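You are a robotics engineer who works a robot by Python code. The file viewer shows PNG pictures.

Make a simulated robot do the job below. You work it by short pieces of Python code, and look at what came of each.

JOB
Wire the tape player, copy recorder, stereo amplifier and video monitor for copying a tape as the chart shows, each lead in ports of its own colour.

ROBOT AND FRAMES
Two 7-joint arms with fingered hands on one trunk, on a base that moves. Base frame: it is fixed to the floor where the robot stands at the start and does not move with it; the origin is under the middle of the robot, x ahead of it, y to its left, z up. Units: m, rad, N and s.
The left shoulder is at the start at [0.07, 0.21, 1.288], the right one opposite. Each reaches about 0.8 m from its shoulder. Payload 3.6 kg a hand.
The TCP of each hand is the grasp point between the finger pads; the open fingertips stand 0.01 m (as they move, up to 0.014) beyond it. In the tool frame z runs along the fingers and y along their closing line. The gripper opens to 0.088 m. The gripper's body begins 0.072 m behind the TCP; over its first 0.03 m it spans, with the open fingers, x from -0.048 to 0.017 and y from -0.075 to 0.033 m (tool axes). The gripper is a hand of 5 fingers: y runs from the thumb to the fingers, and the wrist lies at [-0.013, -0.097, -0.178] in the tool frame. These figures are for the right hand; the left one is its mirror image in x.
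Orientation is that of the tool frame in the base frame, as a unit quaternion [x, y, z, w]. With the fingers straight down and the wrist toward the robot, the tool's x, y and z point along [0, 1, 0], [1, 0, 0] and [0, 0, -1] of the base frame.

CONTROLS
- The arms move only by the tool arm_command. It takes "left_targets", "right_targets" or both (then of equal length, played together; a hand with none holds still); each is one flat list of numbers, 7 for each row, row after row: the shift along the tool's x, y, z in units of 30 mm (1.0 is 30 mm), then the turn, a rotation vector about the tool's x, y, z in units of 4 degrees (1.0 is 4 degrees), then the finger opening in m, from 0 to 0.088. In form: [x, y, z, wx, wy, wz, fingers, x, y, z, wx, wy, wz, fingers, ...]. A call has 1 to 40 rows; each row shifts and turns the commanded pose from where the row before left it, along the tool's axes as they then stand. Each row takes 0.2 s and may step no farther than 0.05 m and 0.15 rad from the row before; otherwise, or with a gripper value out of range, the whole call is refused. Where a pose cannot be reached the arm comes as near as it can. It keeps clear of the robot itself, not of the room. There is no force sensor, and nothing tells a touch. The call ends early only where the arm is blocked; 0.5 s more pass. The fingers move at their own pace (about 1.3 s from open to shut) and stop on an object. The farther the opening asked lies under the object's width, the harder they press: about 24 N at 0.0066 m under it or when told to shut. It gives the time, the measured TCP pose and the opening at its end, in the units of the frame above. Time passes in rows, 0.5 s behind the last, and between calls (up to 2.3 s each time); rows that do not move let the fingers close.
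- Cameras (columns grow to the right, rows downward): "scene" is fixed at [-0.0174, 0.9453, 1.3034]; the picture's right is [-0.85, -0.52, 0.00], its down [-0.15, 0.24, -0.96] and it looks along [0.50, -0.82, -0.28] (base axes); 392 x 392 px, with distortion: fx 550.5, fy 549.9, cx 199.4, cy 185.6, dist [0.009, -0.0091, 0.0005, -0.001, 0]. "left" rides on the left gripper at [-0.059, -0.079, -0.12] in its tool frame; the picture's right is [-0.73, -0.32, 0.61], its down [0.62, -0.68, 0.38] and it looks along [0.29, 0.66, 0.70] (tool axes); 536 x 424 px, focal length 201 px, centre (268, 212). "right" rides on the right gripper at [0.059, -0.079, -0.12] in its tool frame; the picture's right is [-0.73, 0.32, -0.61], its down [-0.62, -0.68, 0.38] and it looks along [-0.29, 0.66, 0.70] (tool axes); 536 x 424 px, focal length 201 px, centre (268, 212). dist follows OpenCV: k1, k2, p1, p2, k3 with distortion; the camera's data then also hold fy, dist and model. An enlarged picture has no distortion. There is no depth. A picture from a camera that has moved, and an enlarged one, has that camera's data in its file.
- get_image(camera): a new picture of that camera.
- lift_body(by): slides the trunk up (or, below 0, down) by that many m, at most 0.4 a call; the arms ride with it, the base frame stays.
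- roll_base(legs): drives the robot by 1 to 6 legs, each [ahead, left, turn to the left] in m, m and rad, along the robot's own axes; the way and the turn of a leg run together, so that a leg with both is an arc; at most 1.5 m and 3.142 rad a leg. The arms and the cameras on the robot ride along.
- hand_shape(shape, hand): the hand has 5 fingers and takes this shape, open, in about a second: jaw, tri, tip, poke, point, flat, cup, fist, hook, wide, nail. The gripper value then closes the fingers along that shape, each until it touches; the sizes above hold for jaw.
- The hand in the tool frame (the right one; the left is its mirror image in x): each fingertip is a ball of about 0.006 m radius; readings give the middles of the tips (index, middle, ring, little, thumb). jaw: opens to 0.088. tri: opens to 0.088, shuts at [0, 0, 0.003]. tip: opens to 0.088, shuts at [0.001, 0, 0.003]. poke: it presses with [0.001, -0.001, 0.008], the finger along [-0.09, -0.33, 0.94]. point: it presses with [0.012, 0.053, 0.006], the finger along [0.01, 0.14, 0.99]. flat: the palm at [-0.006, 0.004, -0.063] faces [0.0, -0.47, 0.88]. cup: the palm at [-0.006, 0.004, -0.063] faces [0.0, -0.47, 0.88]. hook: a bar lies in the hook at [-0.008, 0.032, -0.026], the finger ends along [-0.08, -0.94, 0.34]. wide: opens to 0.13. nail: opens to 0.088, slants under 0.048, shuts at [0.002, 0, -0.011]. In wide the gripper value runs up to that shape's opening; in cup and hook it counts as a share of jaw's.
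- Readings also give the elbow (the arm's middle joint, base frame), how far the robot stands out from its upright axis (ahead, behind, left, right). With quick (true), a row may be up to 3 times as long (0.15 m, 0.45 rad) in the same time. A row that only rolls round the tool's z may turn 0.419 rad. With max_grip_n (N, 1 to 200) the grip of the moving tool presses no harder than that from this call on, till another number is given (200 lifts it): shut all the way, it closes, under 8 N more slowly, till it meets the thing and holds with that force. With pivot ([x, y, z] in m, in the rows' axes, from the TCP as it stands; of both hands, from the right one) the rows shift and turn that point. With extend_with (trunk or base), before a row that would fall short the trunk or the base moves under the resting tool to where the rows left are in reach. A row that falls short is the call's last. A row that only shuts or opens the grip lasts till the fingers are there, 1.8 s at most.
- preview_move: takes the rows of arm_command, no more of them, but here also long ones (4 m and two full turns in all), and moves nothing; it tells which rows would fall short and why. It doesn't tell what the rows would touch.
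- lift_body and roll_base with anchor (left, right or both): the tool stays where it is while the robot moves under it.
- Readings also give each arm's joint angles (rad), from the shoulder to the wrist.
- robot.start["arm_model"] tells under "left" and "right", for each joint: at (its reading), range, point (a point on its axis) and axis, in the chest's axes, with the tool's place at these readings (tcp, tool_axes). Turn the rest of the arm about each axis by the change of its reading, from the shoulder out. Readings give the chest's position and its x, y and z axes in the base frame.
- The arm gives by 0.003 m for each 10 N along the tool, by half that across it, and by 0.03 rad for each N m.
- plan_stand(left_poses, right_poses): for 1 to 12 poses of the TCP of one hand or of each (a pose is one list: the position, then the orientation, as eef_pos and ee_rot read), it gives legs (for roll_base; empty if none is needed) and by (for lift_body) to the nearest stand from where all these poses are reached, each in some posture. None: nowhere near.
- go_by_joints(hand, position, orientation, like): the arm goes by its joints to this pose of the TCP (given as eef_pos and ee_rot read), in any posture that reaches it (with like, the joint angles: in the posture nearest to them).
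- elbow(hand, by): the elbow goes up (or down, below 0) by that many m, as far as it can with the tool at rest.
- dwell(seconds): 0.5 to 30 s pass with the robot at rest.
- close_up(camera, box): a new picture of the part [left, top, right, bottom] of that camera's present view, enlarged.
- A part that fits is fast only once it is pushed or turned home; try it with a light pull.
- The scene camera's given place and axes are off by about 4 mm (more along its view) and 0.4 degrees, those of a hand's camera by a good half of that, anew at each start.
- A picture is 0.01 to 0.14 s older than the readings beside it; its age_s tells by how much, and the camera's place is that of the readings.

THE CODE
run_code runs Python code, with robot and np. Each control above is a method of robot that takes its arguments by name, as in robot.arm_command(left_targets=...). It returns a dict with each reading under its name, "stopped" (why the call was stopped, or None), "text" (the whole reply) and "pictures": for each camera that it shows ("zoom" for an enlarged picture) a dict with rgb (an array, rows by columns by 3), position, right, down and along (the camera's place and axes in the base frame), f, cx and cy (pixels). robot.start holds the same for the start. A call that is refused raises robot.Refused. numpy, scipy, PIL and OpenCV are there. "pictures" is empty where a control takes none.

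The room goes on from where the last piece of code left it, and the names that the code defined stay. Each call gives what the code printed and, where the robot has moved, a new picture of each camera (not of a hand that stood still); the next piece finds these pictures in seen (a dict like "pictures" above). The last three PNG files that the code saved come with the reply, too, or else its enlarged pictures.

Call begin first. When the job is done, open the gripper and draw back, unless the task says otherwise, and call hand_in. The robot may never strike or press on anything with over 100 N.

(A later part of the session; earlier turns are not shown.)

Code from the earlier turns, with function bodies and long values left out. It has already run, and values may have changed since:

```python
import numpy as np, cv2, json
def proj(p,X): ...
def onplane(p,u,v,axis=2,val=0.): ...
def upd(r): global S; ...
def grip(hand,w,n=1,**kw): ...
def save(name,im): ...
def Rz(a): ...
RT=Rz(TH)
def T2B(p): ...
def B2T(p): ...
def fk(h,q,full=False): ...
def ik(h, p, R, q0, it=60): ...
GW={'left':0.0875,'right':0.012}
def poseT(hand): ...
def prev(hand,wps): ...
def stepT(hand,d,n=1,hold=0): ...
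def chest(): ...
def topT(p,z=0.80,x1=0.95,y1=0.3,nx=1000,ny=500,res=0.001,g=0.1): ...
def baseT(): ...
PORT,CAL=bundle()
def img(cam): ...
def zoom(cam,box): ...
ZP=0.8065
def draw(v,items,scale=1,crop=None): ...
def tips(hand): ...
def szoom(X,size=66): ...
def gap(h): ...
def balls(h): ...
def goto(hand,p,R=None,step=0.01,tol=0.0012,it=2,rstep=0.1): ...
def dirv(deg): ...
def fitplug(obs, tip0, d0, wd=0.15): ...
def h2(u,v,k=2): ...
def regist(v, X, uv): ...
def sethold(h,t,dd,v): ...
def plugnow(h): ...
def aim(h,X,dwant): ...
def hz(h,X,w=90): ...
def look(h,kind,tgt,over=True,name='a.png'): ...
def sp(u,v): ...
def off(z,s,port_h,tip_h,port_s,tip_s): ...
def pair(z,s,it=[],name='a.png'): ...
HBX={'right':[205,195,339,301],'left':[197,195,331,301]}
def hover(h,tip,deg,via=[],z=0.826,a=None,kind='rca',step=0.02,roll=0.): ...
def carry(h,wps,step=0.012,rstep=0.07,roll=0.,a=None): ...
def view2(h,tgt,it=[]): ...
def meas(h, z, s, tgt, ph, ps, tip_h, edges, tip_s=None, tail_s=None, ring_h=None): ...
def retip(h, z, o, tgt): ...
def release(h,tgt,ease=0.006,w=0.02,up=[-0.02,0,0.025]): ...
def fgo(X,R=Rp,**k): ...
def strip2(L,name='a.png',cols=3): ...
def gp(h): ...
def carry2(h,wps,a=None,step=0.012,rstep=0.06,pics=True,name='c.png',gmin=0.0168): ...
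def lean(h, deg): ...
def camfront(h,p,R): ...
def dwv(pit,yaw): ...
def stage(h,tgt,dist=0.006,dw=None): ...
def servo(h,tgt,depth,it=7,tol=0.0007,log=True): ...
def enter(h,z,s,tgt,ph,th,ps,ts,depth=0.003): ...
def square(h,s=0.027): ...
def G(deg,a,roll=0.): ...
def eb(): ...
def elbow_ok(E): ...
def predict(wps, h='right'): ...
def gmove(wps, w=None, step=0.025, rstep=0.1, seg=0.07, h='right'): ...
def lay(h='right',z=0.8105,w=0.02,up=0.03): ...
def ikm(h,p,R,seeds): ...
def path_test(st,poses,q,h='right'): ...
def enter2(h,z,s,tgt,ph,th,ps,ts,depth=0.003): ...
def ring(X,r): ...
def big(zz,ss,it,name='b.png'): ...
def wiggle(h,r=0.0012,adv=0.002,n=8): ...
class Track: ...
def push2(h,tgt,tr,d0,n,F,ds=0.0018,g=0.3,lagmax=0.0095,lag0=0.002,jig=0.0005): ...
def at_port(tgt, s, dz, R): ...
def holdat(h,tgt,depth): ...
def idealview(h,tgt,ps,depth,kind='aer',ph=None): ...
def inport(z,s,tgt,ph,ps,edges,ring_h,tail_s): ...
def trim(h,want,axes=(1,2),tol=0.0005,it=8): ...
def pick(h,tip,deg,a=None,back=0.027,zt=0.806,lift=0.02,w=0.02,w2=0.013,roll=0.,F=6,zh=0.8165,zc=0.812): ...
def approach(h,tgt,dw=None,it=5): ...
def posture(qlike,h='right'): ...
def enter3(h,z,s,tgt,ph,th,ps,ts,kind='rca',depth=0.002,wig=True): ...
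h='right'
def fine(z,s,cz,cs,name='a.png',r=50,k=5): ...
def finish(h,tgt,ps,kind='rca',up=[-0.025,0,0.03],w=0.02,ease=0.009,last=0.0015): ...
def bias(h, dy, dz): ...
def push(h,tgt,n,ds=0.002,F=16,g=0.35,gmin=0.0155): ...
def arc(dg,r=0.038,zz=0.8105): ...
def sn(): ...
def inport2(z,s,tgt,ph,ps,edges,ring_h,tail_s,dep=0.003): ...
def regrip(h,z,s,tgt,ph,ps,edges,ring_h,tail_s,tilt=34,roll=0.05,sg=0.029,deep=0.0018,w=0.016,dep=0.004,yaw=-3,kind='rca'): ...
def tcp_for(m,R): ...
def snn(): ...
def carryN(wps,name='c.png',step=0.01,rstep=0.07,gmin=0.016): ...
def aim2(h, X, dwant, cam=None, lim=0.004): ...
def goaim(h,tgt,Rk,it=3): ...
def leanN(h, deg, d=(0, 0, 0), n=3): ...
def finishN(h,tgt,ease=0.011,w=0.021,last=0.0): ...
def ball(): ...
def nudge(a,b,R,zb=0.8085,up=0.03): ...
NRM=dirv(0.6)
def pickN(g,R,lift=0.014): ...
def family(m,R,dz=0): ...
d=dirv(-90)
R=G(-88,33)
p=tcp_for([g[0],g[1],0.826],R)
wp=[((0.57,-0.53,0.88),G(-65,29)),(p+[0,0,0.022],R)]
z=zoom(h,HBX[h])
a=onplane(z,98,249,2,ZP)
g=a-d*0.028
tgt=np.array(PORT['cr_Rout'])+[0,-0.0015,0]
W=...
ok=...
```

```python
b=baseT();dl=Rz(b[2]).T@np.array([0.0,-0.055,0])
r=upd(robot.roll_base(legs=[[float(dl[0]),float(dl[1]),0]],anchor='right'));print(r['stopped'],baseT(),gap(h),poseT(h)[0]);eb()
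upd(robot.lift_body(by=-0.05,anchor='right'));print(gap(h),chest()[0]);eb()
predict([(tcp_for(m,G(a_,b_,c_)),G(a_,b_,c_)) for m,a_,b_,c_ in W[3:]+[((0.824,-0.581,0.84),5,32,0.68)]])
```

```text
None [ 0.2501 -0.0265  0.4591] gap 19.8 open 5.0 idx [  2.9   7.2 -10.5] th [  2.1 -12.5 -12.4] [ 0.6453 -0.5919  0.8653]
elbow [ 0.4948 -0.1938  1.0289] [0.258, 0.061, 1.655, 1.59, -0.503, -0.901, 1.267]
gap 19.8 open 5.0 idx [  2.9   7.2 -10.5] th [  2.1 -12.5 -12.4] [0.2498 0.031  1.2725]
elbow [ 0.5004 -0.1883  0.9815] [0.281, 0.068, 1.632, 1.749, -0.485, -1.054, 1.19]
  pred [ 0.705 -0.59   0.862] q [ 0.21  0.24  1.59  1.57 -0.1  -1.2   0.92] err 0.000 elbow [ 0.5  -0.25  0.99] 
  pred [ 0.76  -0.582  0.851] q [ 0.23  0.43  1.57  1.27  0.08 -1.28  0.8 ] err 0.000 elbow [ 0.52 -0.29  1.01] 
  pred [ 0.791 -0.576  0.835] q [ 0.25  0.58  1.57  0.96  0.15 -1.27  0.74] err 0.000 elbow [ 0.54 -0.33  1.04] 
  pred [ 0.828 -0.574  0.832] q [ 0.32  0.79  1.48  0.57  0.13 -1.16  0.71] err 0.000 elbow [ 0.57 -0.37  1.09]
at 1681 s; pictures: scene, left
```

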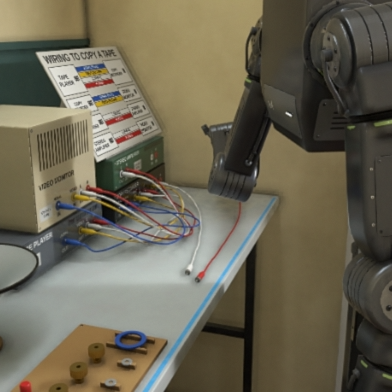

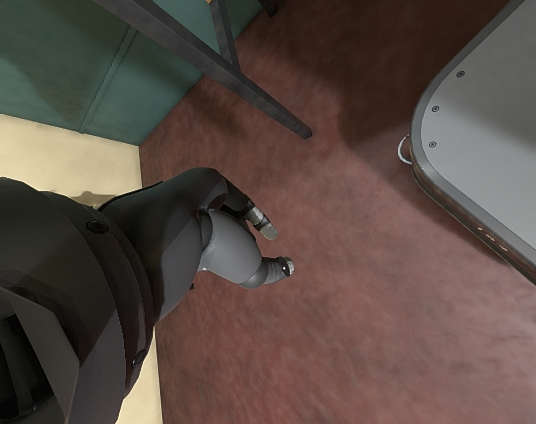

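```python
W[3]=((0.70,-0.588,0.872),-16,33,0.3)
ok=carryN(W[3:],name='b.png')
z=hz(h,np.mean(tips(h),0)+[0.028,0,0]);s=szoom(tgt+[-0.02,0,0]);pair(z,s,[('pt',tgt)]);print(camfront(h,*poseT(h)))
```

```text
[ 0.7007 -0.5864  0.8718] -16 gap 19.8 open 5.0 idx [  2.9   7.2 -10.5] th [  2.1 -12.5 -12.4] [0.216, 0.222, 1.597, 1.592, -0.108, -1.201, 0.92]
[ 0.755  -0.5855  0.8626] -4 gap 19.8 open 5.0 idx [  2.9   7.2 -10.5] th [  2.1 -12.5 -12.4] [0.229, 0.421, 1.58, 1.286, 0.082, -1.29, 0.789]
[ 0.788  -0.5783  0.8446] 2 gap 19.5 open 5.4 idx [  3.2   6.5 -11.2] th [  1.2 -12.9 -11.4] [0.255, 0.571, 1.578, 0.977, 0.155, -1.272, 0.733]
0.7877800054267676
at 1687 s; pictures: scene, right, b.png, a.png
```

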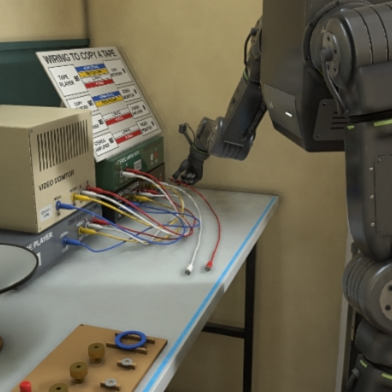

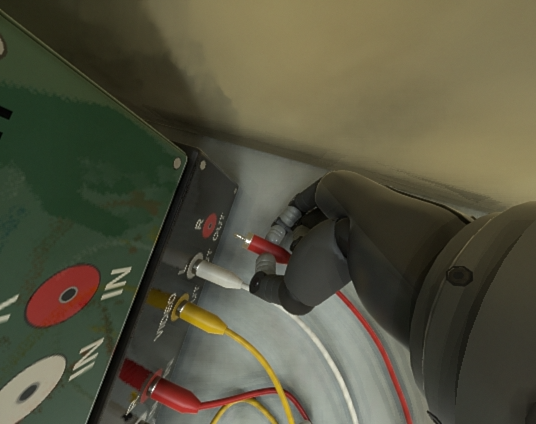

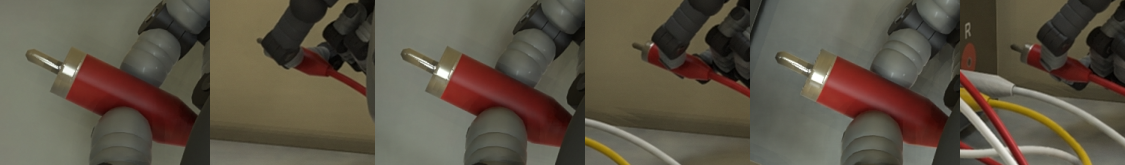

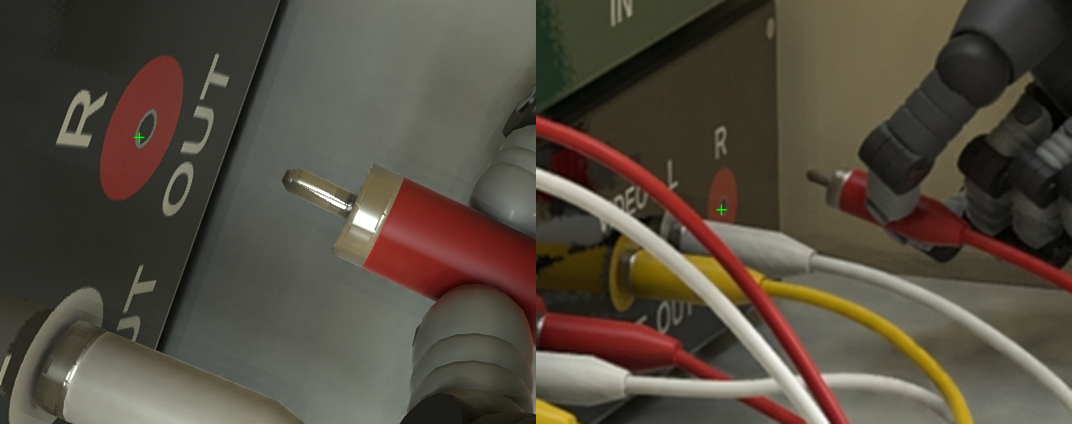

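```python
zz,ss,t,dd=meas(h,z,s,tgt,(146,130),(723,206),(283,177),[(404,178),(465,205),(363,268),(425,296)],tip_s=(807,174),tail_s=(967,234),ring_h=(383,223))
pair(zz,ss,[('rca',t,dd)])
pk,Rk,k=aim2(h,tgt,NRM,lim=0.005);print(pk,k,np.degrees(np.arcsin(Rk[0,2])),Rk, camfront(h,pk,Rk), pk+Rk@np.array([0.059,-0.079,-0.12]))
predict([(pk-NRM*0.005,Rk),(pk+NRM*0.012,Rk)])
```

```text
tip [ 0.814  -0.5824  0.8505] yaw -5.1 pitch 13.1 maxres 0.4
offset [ 23.2   1.3 -10.4] axis-mid [-0.1 -1.7 -0.3]
[ 0.8135 -0.5739  0.8272] 6 26.503568265137808 [[ 0.8943 -0.0329  0.4463]
 [-0.2909 -0.8004  0.5241]
 [ 0.34   -0.5986 -0.7253]] 0.8315525205801819 [ 0.8153 -0.5908  0.9815]
  pred [ 0.808 -0.574  0.827] q [ 0.31  0.69  1.46  0.75  0.03 -1.23  0.82] err 0.000 elbow [ 0.56 -0.35  1.07] 
  pred [ 0.825 -0.574  0.827] q [ 0.35  0.75  1.42  0.62  0.01 -1.17  0.84] err 0.000 elbow [ 0.57 -0.36  1.08]
at 1687 s; pictures: a.png
```

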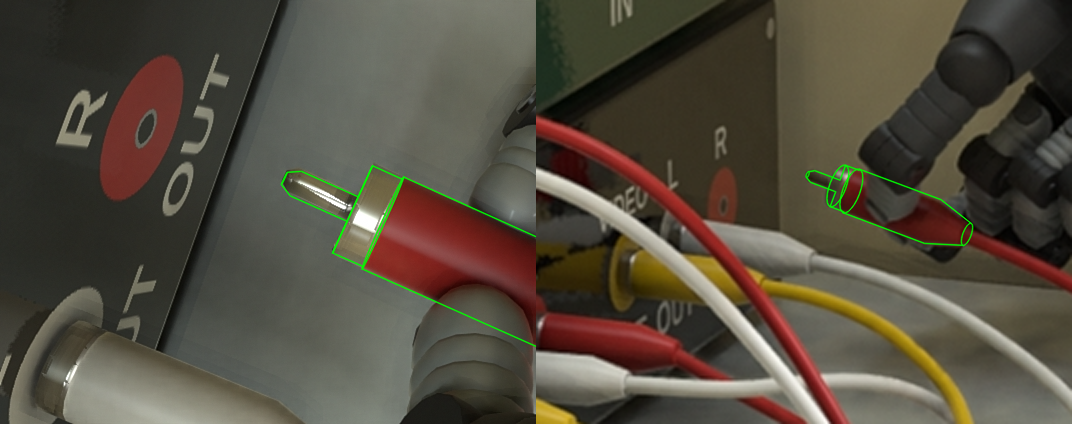

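```python
z,s=goaim(h,tgt,Rk)
u=proj(z,tgt);print(u);fine(z,s,(int(u[0])+10,int(u[1])+5),(735,206),name='b.png')
```

```text
cam at touch 0.8315527947333544
 off [ 4.3  1.1 -0.1] off [ 3.6 -0.7 -0.6] off [3.2 0.  0.6]
pred off [3.2 0.  0.6] gap 18.7 open 5.9 idx [  2.4   6.6 -10.3] th [  3.2 -12.  -12.4]
[182.5257 172.9911]
at 1691 s; pictures: scene, right, a.png, b.png
```

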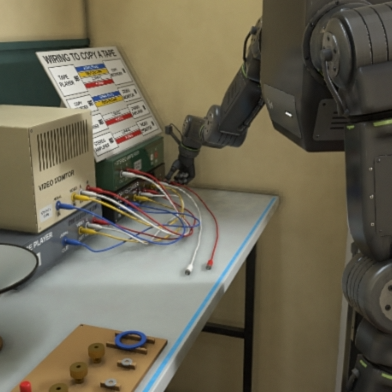

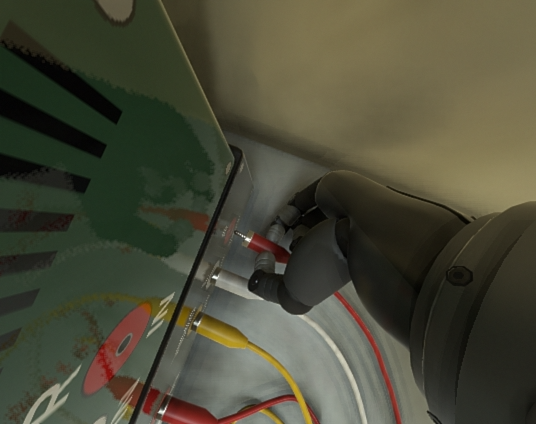

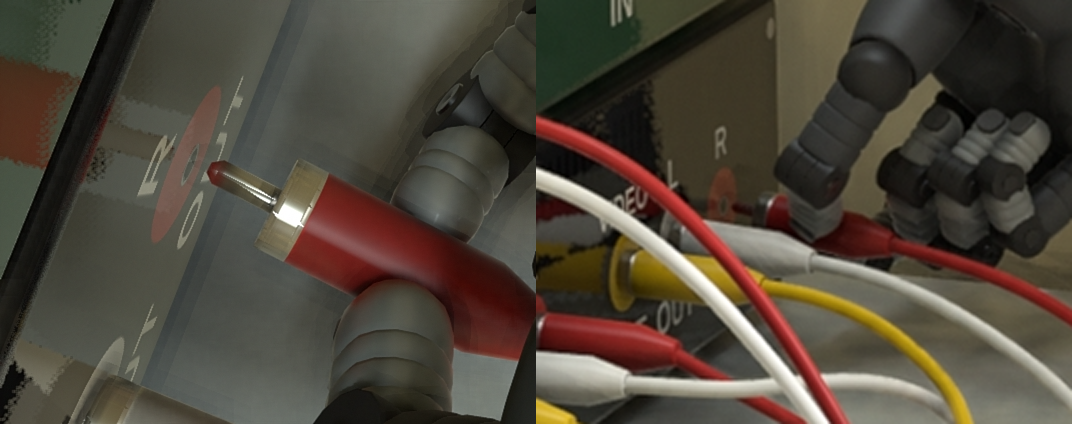

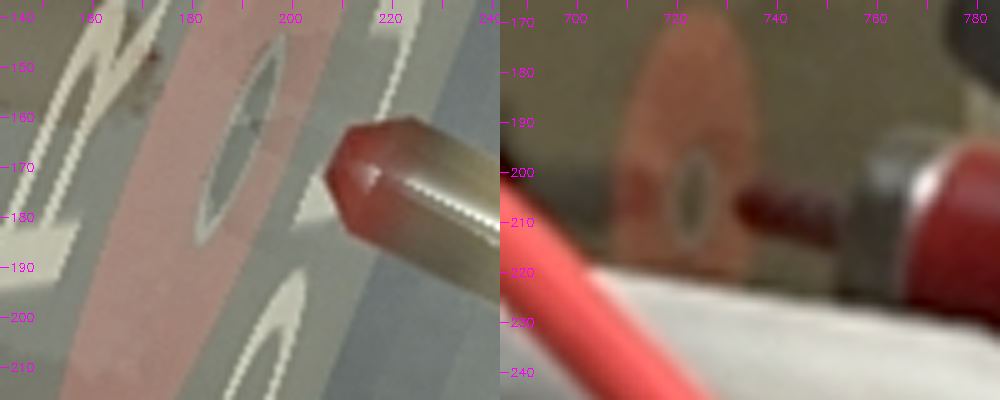

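```python
z,s=enter3(h,z,s,tgt,(189.5,164.5),(209,167.5),(723,205.3),(732.5,206.5),'rca',depth=0.003,wig=False);print(camfront(h,*poseT(h)))
u=proj(z,tgt);fine(z,s,(int(u[0])+10,int(u[1])+5),(735,206),name='b.png')
```

```text
port [ 0.8369 -0.5822  0.8408] [0.0002, 0.0002] tip [ 0.8346 -0.5828  0.8406] [0.0001, 0.0001] offset mm [2.3 0.5 0.2]
[-1.   0.2 -1.8]
gap 18.7 open 5.8 idx [  2.4   6.6 -10.3] th [  3.2 -12.  -12.4] [ 0.8135 -0.5737  0.8287]
0.8322365926581036
at 1691 s; pictures: scene, right, a.png, b.png
```

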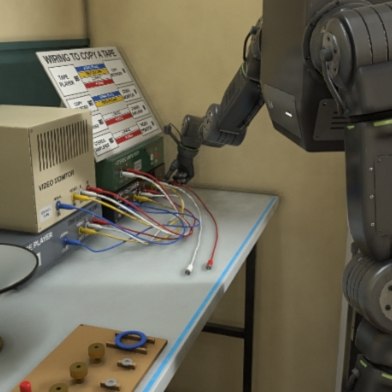

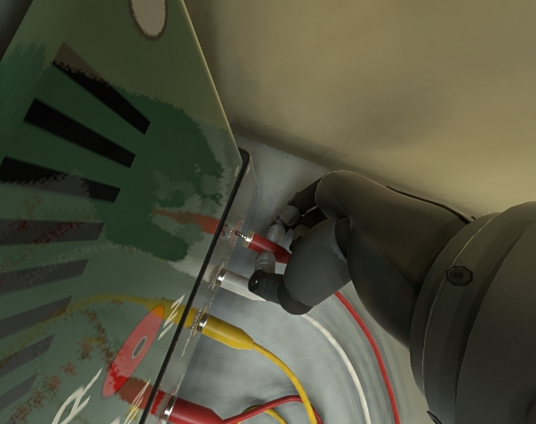

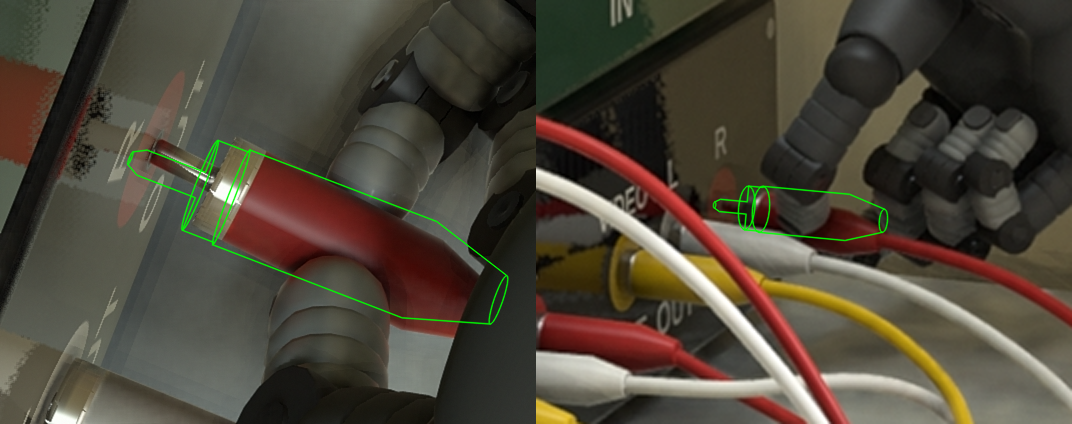

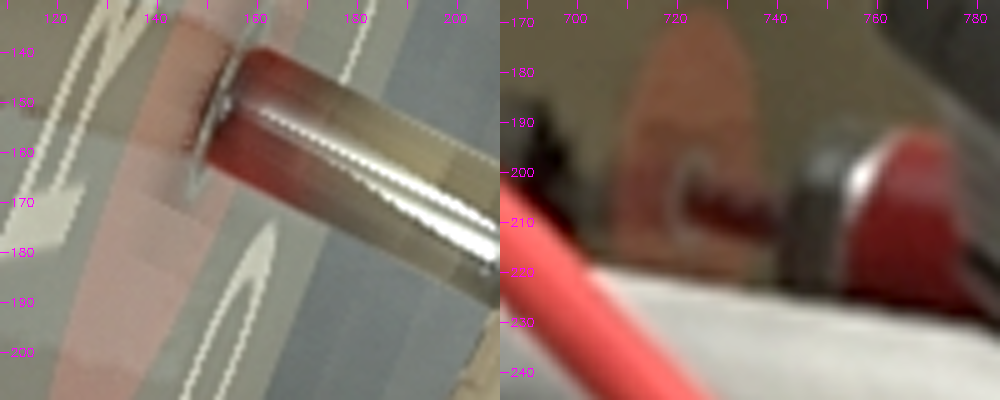

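```python
t,dd,cor=inport2(z,s,tgt,(154.5,148),(723,205.3),[(266,156),(325,181),(224,243),(285,272)],(245,199),(880,240),dep=0.0015)
stepT(h,[0.001,cor[1]*0.5,cor[2]*0.5],n=2,hold=1)
leanN(h,5.5,[0.001,cor[1]*0.2,cor[2]*0.4])
grip(h,0.0,n=1,max_grip_n=15);print(gap(h))
z,s=idealview(h,tgt,(723,205.3),0.003,'rca');print(camfront(h,*poseT(h)));eb()
```

```text
tip [ 0.8383 -0.5808  0.8404] yaw -5.6 pitch 4.9 maxres 1.6
depth 1.0 s 27.3 move hand dy dz [-2.8  2.3]
tilt 31.373341690802114 cam 0.8228801676275074 gap 18.3 open 4.6 idx [  4.7   7.3 -10.1] th [  1.8 -10.7 -11.8]
gap 17.6 open 4.7 idx [  3.    6.8 -10.1] th [  1.8 -10.7 -11.8]
gap 17.6 open 4.7 idx [  3.    6.8 -10.1] th [  1.8 -10.7 -11.8] [ 0.8175 -0.575   0.8307]
0.823193564895484
elbow [ 0.5603 -0.3369  1.0586] [0.307, 0.648, 1.489, 0.826, 0.063, -1.211, 0.833]
at 1694 s; pictures: scene, right, a.png
```

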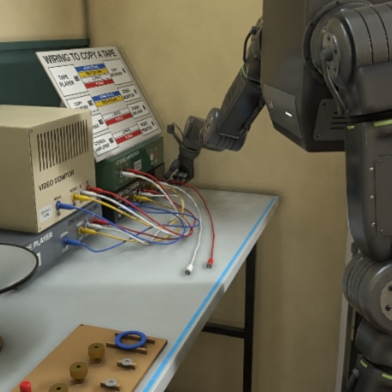

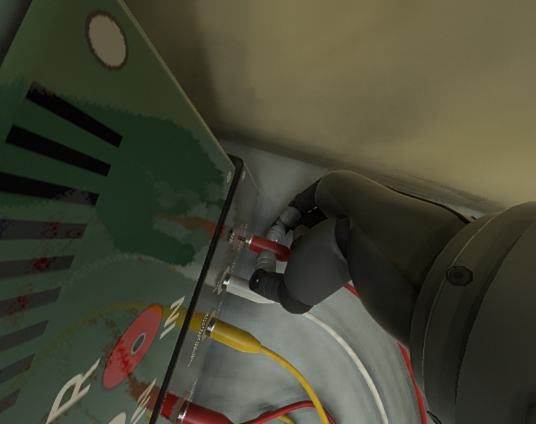

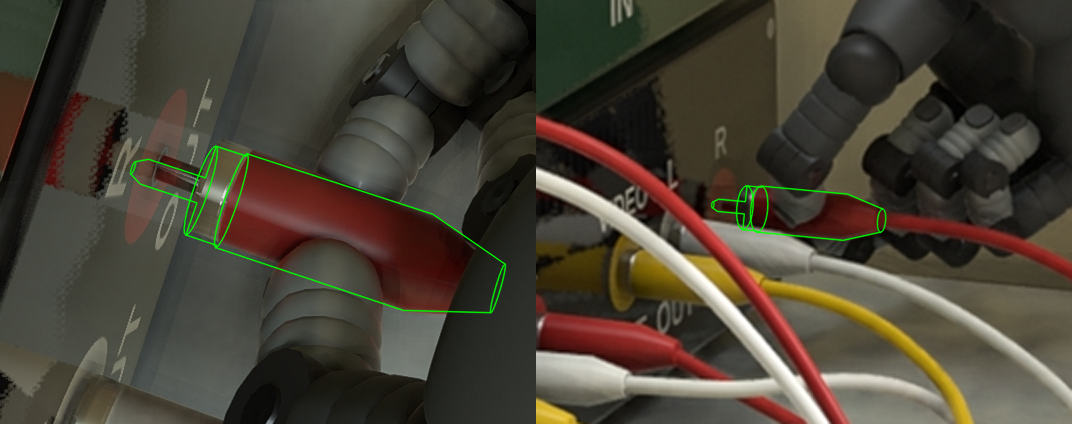

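```python
holdat(h,tgt,0.0028);bias(h,0.0005,0.0)
push(h,tgt,4,ds=0.002,F=17,g=0.6,gmin=0.015)
z,s=idealview(h,tgt,(723,205.3),0.009,'rca');print(camfront(h,*poseT(h)));eb()
```

```text
F 17 gap 17.6 open 4.5 
 off [-3.8 -0.1  0.5] gap 17.6 open 4.8 
 off [-4.5  2.7 -1.2] gap 18.5 open 4.9 
 off [-7.1  2.1  0.9] gap 18.5 open 4.7 
 off [-7.1 -0.1 -0.7] gap 18.5 open 5.3 
gap 18.5 open 5.3 idx [  3.    6.8 -10.1] th [  0.9 -11.5 -12. ] [ 0.8218 -0.5743  0.8314]
0.8276230484600876
elbow [ 0.561  -0.3383  1.0595] [0.319, 0.653, 1.478, 0.806, 0.054, -1.197, 0.843]
at 1697 s; pictures: scene, right, a.png
```

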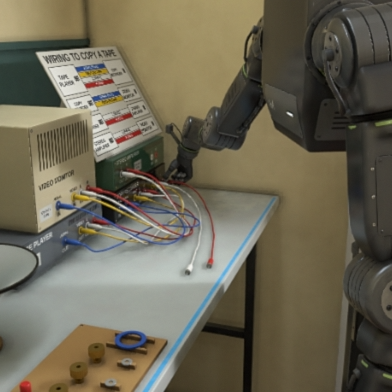

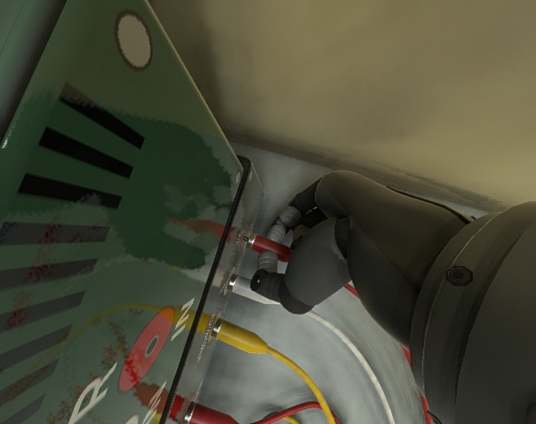

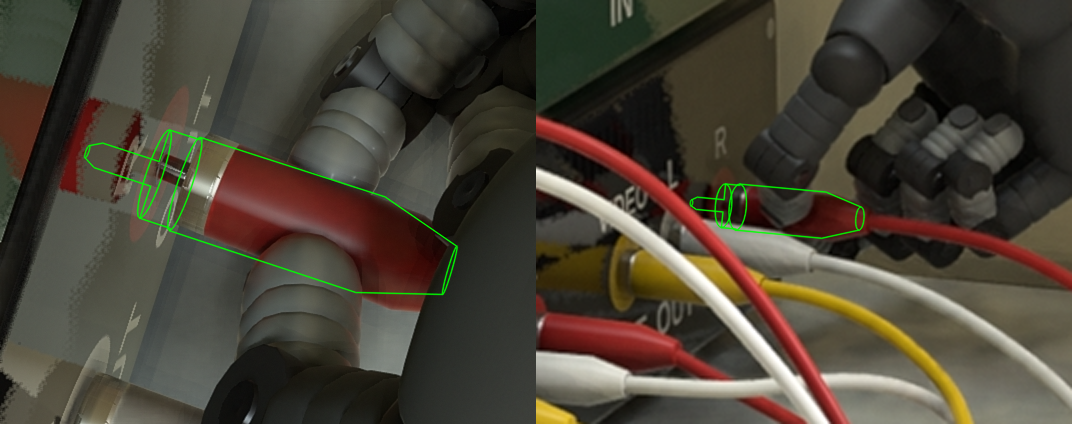

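```python
bias(h,-0.0006,0.0004)
push(h,tgt,2,ds=0.002,F=None,g=0.8,gmin=0.015)
z,s=idealview(h,tgt,(723,205.3),0.009,'rca');print(camfront(h,*poseT(h)));eb()
```

```text
off [-10.2  -1.3   0. ] gap 18.0 open 5.6 
 off [-11.4  -0.2   0.8] gap 17.5 open 5.6 
gap 17.5 open 5.6 idx [  2.3   6.9 -10.4] th [  0.5 -10.5 -11.3] [ 0.8261 -0.5748  0.8303]
0.8318279385841773
elbow [ 0.5627 -0.3418  1.0645] [0.326, 0.668, 1.473, 0.777, 0.052, -1.182, 0.848]
at 1699 s; pictures: scene, right, a.png
```

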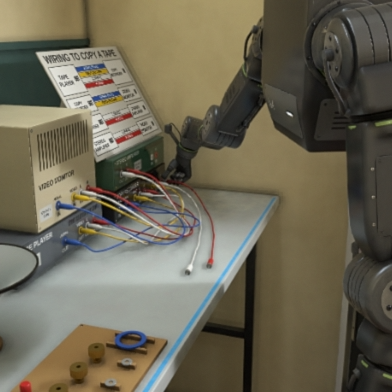

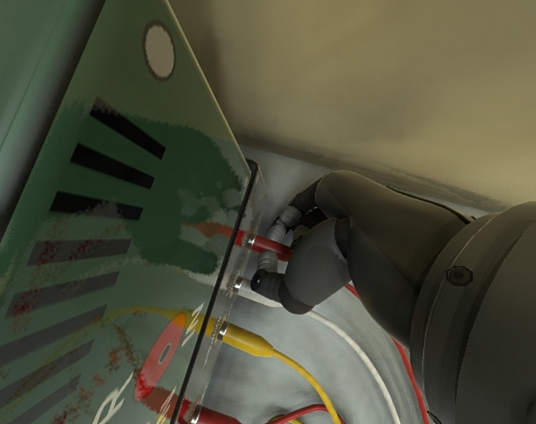

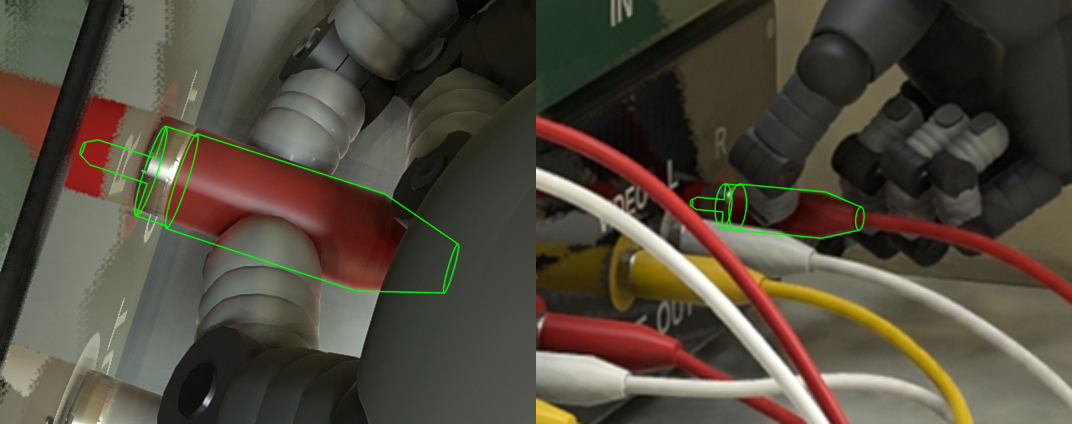

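```python
stepT(h,NRM*0.001,n=1,hold=2);print(np.round((tgt-plugnow(h)[0])*1000,1),gap(h))
grip(h,0.0,max_grip_n=10)
stepT(h,-NRM*0.009,n=2,hold=1);print('eased',np.round((tgt-plugnow(h)[0])*1000,1))
GW[h]=0.021;grip(h,0.021)
stepT(h,[-0.012,-0.006,0.008],n=3);stepT(h,[-0.02,-0.001,0.008],n=3);stepT(h,[-0.008,0.002,0.02],n=3,hold=2)
z=hz(h,tgt+[-0.015,0,0]);s=szoom(tgt+[-0.02,0,0]);pair(z,s,name='b.png')
```

```text
[-11.7   0.2   0.8] gap 17.5 open 5.6 idx [  2.3   6.9 -10.4] th [  0.5 -10.5 -11.3]
eased [-9.2 -1.1  0.9]
at 1706 s; pictures: scene, right, b.png
```

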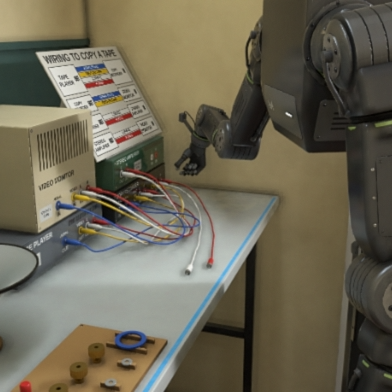

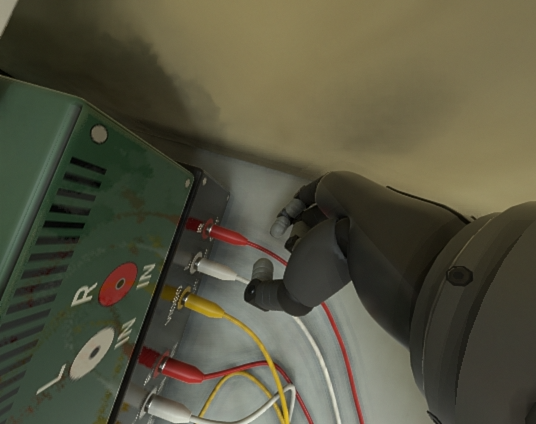

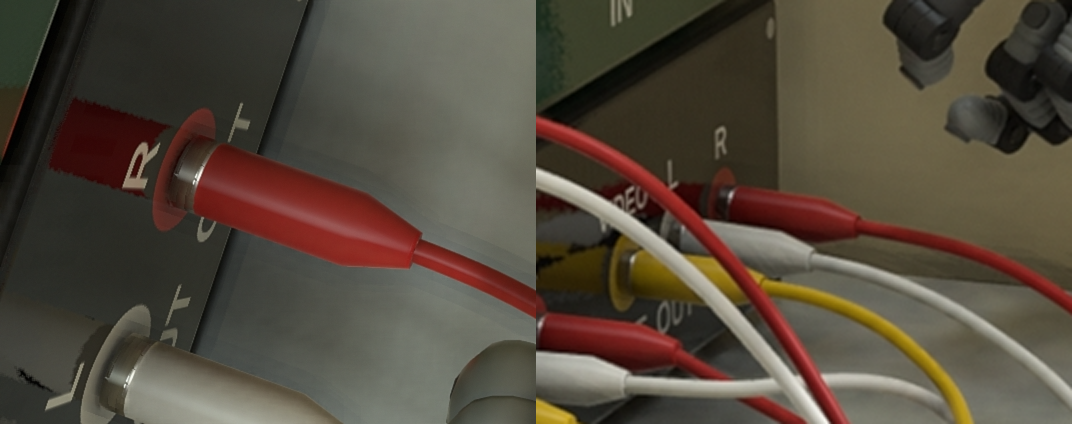

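```python
gmove([((0.75,-0.55,0.92),G(2,32,0.35))])
upd(robot.lift_body(by=0.08,anchor='right'))
wp=[((0.68,-0.45,0.97),G(10,30,0.1)),((0.64,-0.33,0.99),G(30,28,0.0))]
predict(wp);gmove(wp)
v=img(h);save('a.png',topT(v,z=ZP,x1=0.86,y1=0.05,nx=1000,ny=600,res=0.0007,g=0.05))
s=img('scene');save('b.png',topT(s,z=ZP,x1=0.86,y1=0.05,nx=1000,ny=600,res=0.0007,g=0.05))
```

```text
at [ 0.7513 -0.55    0.9202] [ 1.3 -0.   0.2] [-0.3 -0.2 -0.2] elbow [ 0.4365 -0.3258  1.    ] [-0.159, 0.382, 1.258, 1.665, 0.323, -1.396, 1.117]
  pred [ 0.68 -0.45  0.97] q [-0.33 -0.05  1.12  2.11  0.14 -1.19  1.06] err 0.000 elbow [ 0.33 -0.23  1.06] 
  pred [ 0.64 -0.33  0.99] q [-0.55 -0.31  0.89  2.44  0.16 -1.06  0.85] err 0.000 elbow [ 0.24 -0.18  1.09] 
at [ 0.6377 -0.3314  0.99  ] [-2.3 -1.4  0. ] [ 0.1  0.3 -0.1] elbow [ 0.2175 -0.2866  1.1336] [-0.853, -0.023, 0.663, 2.438, 0.047, -1.011, 1.344]
at 1715 s; pictures: scene, right, left, a.png, b.png
```

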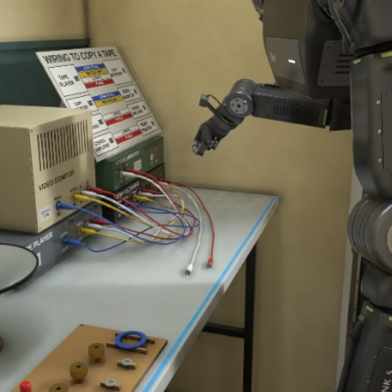

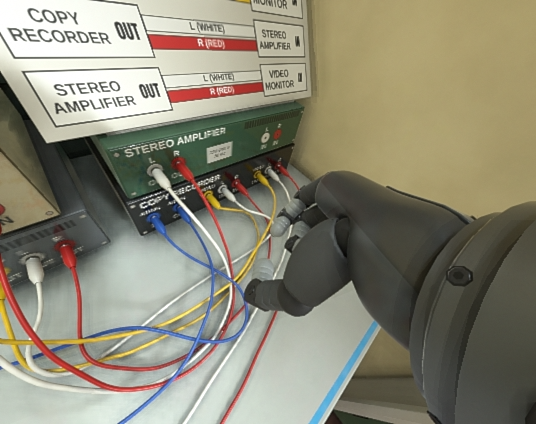

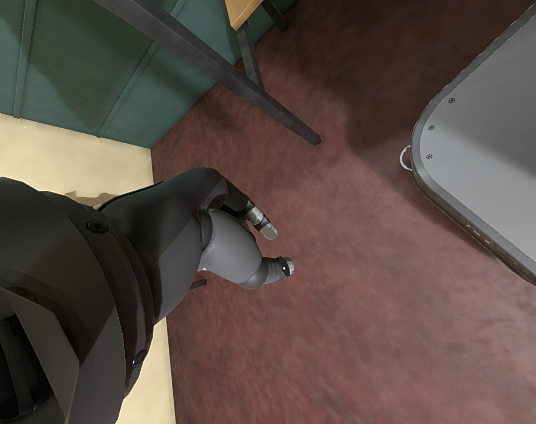

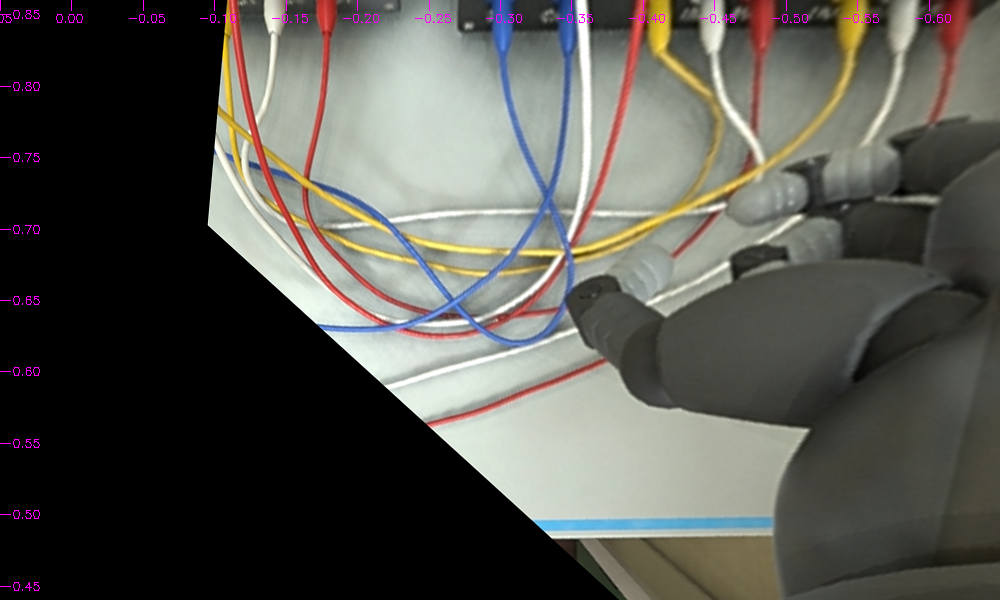

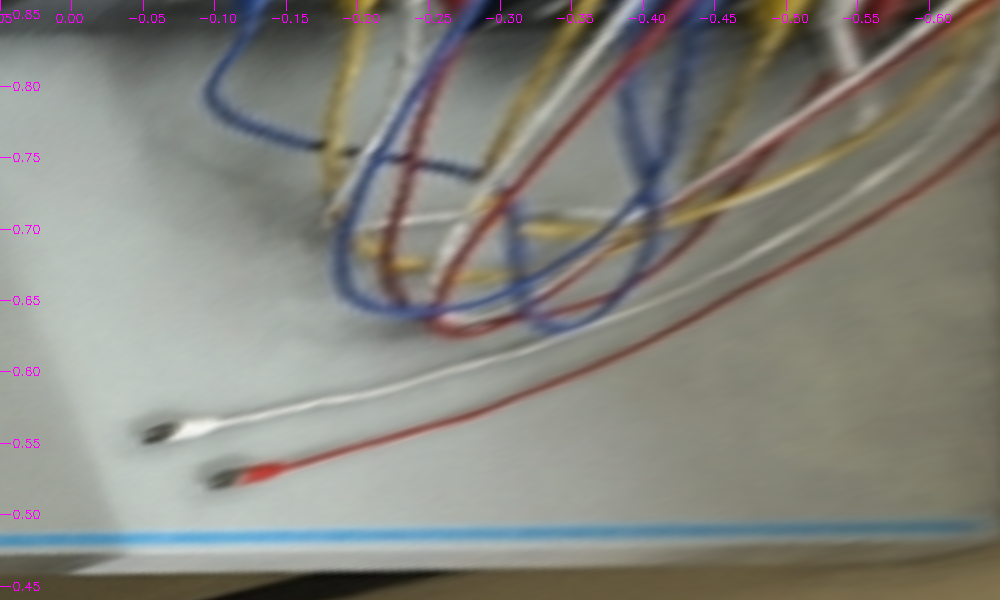

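```python
def fam2(m,R,dxy=(0,0),dz=0):
    o,C=chest();o=o+T2B(np.array([dxy[0],dxy[1],0]))-T2B(np.zeros(3))+[0,0,dz];p=tcp_for(m,R)
    for q0 in ([0.1,0.1,0.9,1.8,0,-1.2,1.2],[-0.5,0.3,0.6,2.0,0.1,-0.8,1.4],[-0.6,0.8,0.0,2.0,0.2,-0.2,1.2]):
        q,e,mg=ik(h,C.T@(T2B(p)-o),C.T@RT@R,np.array(q0),it=10);E=B2T(o+C@fk(h,q,True)[2][3]);print('  ',np.round(q,2),'%.3f'%e,np.round(E,2))
print(baseT(),chest()[0])
for dxy in[(0,0),(0,0.06),(-0.05,0.08)]:
    print(dxy,'white pick');fam2((0.56,-0.078,0.807),G(100,33),dxy)
    print(' red pick');fam2((0.528,-0.122,0.807),G(100,33),dxy)
    print(' Rin');fam2((0.824,-0.552,0.928),G(0,25,0.6),dxy)
```

```text
[ 0.2502 -0.0264  0.4591] [0.2486 0.0298 1.3547]
(0, 0) white pick
   [-0.71  0.14  0.02  1.77  0.93 -0.36 -0.16] 0.000 [ 0.26 -0.3   1.1 ]
   [-0.67  0.44 -0.25  1.77  0.1  -0.18  0.94] 0.000 [ 0.32 -0.36  1.12]
   [-0.66  0.46 -0.27  1.77  0.   -0.17  1.06] 0.000 [ 0.33 -0.37  1.12]
 red pick
   [-0.83  0.24  0.02  1.77  1.28 -0.26 -0.43] 0.000 [ 0.25 -0.34  1.13]
   [-0.81  0.48 -0.2   1.77  0.12 -0.05  0.93] 0.000 [ 0.3  -0.39  1.15]
   [-0.81  0.49 -0.21  1.77  0.   -0.05  1.06] 0.000 [ 0.3  -0.39  1.15]
 Rin
   [ 0.15  0.65  1.14  0.91  0.29 -1.26  1.03] 0.000 [ 0.53 -0.35  1.13]
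   [-0.17  0.83  0.72  0.91  0.82 -1.1   1.31] 0.000 [ 0.5  -0.4   1.16]
   [-0.47  1.2   0.11  0.91  1.55 -0.71  1.51] 0.000 [ 0.51 -0.45  1.25]
(0, 0.06) white pick
   [-0.78  0.26  0.09  1.74  1.31 -0.34 -0.43] 0.000 [ 0.27 -0.28  1.12]
   [-0.75  0.58 -0.21  1.74  0.2  -0.04  0.96] 0.000 [ 0.33 -0.34  1.15]
   [-0.75  0.59 -0.22  1.74  0.07 -0.04  1.1 ] 0.000 [ 0.33 -0.34  1.15]
 red pick
   [-0.86  0.16  0.25  1.72  1.58 -0.48 -0.79] 0.000 [ 0.24 -0.27  1.14]
   [-0.89  0.61 -0.16  1.72  0.21  0.1   0.96] 0.000 [ 0.32 -0.36  1.17]
   [-0.89  0.6  -0.15  1.72  0.06  0.1   1.1 ] 0.000 [ 0.32 -0.36  1.17]
 Rin
   [ 0.32  1.    1.09  0.21  0.35 -0.96  0.82] 0.002 [ 0.57 -0.34  1.22]
   [ 0.24  1.05  0.51  0.19  0.96 -0.92  0.88] 0.002 [ 0.57 -0.34  1.23]
   [ 0.09  1.15 -0.26  0.33  1.8  -0.83  0.99] 0.009 [ 0.56 -0.35  1.23]
(-0.05, 0.08) white pick
   [-0.67  0.3   0.17  1.66  1.34 -0.45 -0.42] 0.000 [ 0.25 -0.26  1.11]
   [-0.64  0.72 -0.27  1.66  0.32 -0.02  1.  ] 0.000 [ 0.33 -0.33  1.15]
   [-0.64  0.72 -0.27  1.66  0.16 -0.01  1.15] 0.000 [ 0.33 -0.33  1.15]
 red pick
   [-0.76  0.22  0.31  1.65  1.54 -0.56 -0.69] 0.000 [ 0.22 -0.25  1.12]
   [-0.79  0.76 -0.21  1.65  0.32  0.12  1.  ] 0.000 [ 0.32 -0.35  1.17]
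   [-0.79  0.74 -0.19  1.65  0.15  0.11  1.16] 0.000 [ 0.31 -0.35  1.17]
 Rin
   [ 0.46  1.08  0.97  0.03  0.34 -0.87  0.82] 0.046 [ 0.54 -0.33  1.25]
   [ 0.2   1.04  0.45  0.33  0.99 -0.97  0.98] 0.050 [ 0.52 -0.32  1.22]
   [ 0.17  1.14 -0.3   0.41  1.78 -0.79  0.99] 0.078 [ 0.52 -0.33  1.23]
at 1715 s; pictures: none, as the robot has not moved
```

```python
a=np.array([0.555,-0.05,ZP]);d=dirv(100);g=a-d*0.028
R=G(100,35);p=tcp_for([g[0],g[1],0.826],R)
wp=[((0.60,-0.22,0.96),G(60,30)),((0.565,-0.11,0.90),G(90,33)),(p+[0,0,0.035],R)]
predict(wp);prev(h,wp+[(p,R),(p-[0,0,0.02],R)]);
```

```text
pred [ 0.6  -0.22  0.96] q [-1.05  0.07  0.37  2.42  0.1  -0.63  1.12] err 0.000 elbow [ 0.19 -0.32  1.18] 
  pred [ 0.565 -0.11   0.9  ] q [-0.95  0.36  0.01  2.21  0.15 -0.4   0.93] err 0.000 elbow [ 0.26 -0.38  1.17] 
  pred [ 0.559 -0.073  0.851] q [-0.77  0.48 -0.18  1.99  0.21 -0.27  0.88] err 0.000 elbow [ 0.31 -0.38  1.14] 
every row is in reach
right fingertips at the last pose, as now bent (base frame): [[0.581, 0.055, 0.802], [0.572, 0.024, 0.82], [0.574, 0.009, 0.818], [0.578, -0.002, 0.817], [0.549, 0.04, 0.803]]
at 1715 s; pictures: scene
```

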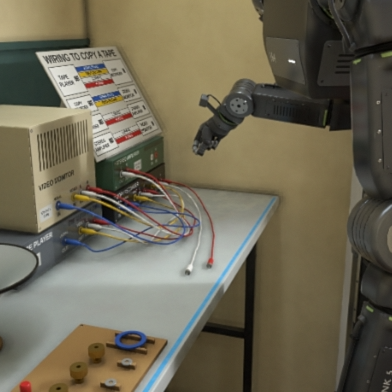

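```python
gmove(wp)
v=img(h);save('b.png',topT(v,z=ZP,x1=0.68,y1=0.02,nx=1000,ny=800,res=0.00025,g=0.02))
z=zoom(h,HBX[h]);save('a.png',draw(z,[('rca',a,d)]));print(tips(h))
```

```text
at [ 0.5568 -0.072   0.8506] [-2.2  1.  -0.2] [ 0.4 -0.1 -0.2] elbow [ 0.3046 -0.3775  1.1373] [-0.789, 0.463, -0.171, 1.995, 0.211, -0.267, 0.862]
(array([ 0.5742, -0.0725,  0.8602]), array([ 0.54  , -0.081 ,  0.8614]))
at 1722 s; pictures: scene, right, b.png, a.png
```

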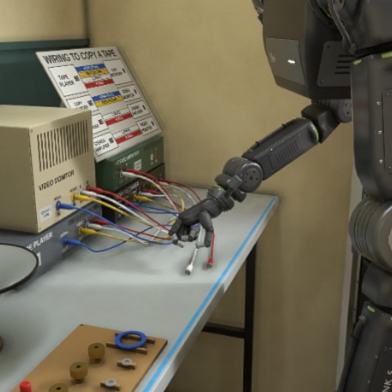

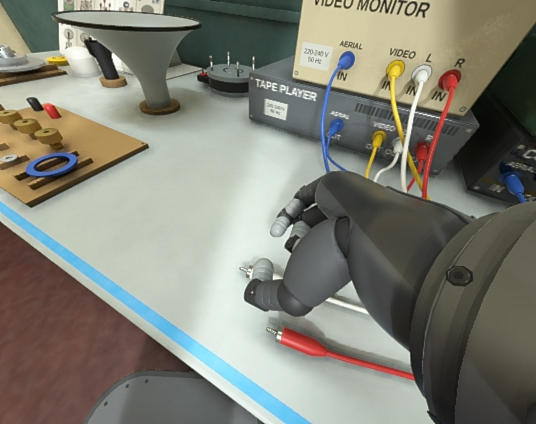

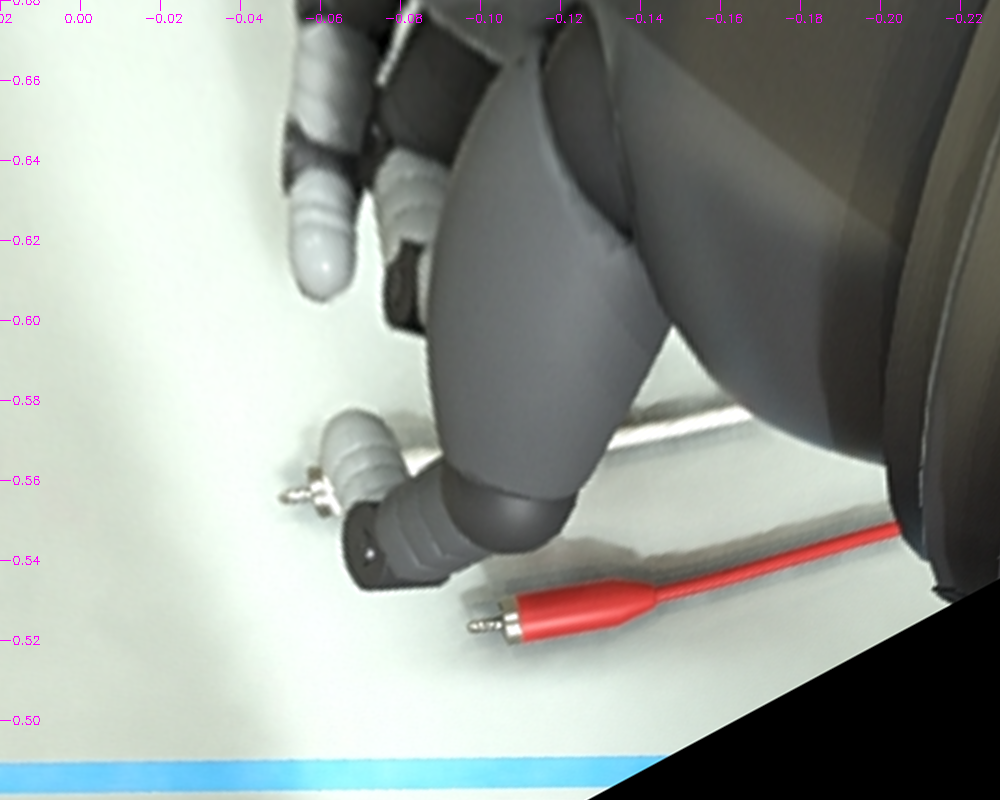

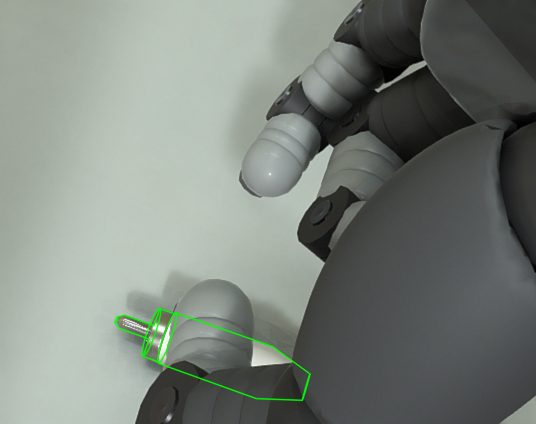

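```python
a=onplane(z,115,319,2,ZP);print(a);d=dirv(100);g=a-d*0.028
p=tcp_for([g[0],g[1],0.826],R);goto(h,p,R)
z=zoom(h,HBX[h]);save('b.png',draw(z,[('rca',a,d)]))
ok=pickN(g,R);eb()
tgt=np.array(PORT['amp_Lin'])+[0,-0.0012,0]
W=[((0.567,-0.09,0.865),88,35,0),((0.60,-0.13,0.915),64,35,0.0),((0.65,-0.21,0.96),38,35,0.0),((0.695,-0.31,0.98),17,35,0.05),((0.725,-0.41,0.97),6,35,0.1),((0.755,-0.49,0.95),1,35,0.15),((0.786,-0.519,0.93),0,35,0.2)]
predict([(tcp_for(m,G(a_,b_,c_)),G(a_,b_,c_)) for m,a_,b_,c_ in W])
```

```text
[ 0.555  -0.0498  0.8065]
right at [ 0.5594 -0.0723  0.8159] err [0.4 0.5 0.1] [-0.1 -0.1  0.1] [-0.714, 0.457, -0.223, 1.847, 0.222, -0.19, 0.848]
right at [ 0.5587 -0.0718  0.8036] err [-0.3  0.9  0.3] [-0.1 -0.1  0.1] [-0.689, 0.452, -0.241, 1.792, 0.225, -0.157, 0.843]
[[ 0.5779 -0.0758  0.8062]
 [ 0.5436 -0.0829  0.8074]]
gap 19.2 open 6.2 idx [ 4.   7.2 -9.7] th [  1.9 -11.8 -11.4]
gap 20.2 open 4.5 idx [  2.4   8.1 -10. ] th [  2.4 -12.1 -11.1]
gap 19.1 open 4.7 idx [ 2.7  6.9 -9.7] th [  2.4 -12.1 -11.1]
elbow [ 0.3206 -0.368   1.1248] [-0.702, 0.454, -0.232, 1.819, 0.225, -0.171, 0.843]
  pred [ 0.567 -0.085  0.855] q [-0.84  0.25 -0.04  2.03  0.15 -0.32  0.86] err 0.000 elbow [ 0.25 -0.34  1.13] 
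  pred [ 0.602 -0.126  0.905] q [-0.87 -0.12  0.18  2.23 -0.01 -0.5   0.94] err 0.000 elbow [ 0.19 -0.25  1.13] 
  pred [ 0.654 -0.207  0.95 ] q [-0.67 -0.35  0.44  2.35 -0.15 -0.76  1.09] err 0.000 elbow [ 0.22 -0.17  1.11] 
  pred [ 0.699 -0.308  0.97 ] q [-0.39 -0.26  0.73  2.29 -0.18 -1.05  1.25] err 0.000 elbow [ 0.29 -0.17  1.07] 
  pred [ 0.73  -0.409  0.96 ] q [-0.27 -0.05  0.93  2.06 -0.08 -1.12  1.32] err 0.000 elbow [ 0.35 -0.22  1.05] 
  pred [ 0.76  -0.488  0.94 ] q [-0.19  0.16  1.03  1.75  0.02 -1.08  1.33] err 0.000 elbow [ 0.4  -0.27  1.06] 
  pred [ 0.791 -0.517  0.92 ] q [-0.11  0.28  1.04  1.51  0.07 -1.01  1.32] err 0.000 elbow [ 0.43 -0.29  1.07]
at 1730 s; pictures: scene, right, b.png, a.png
```

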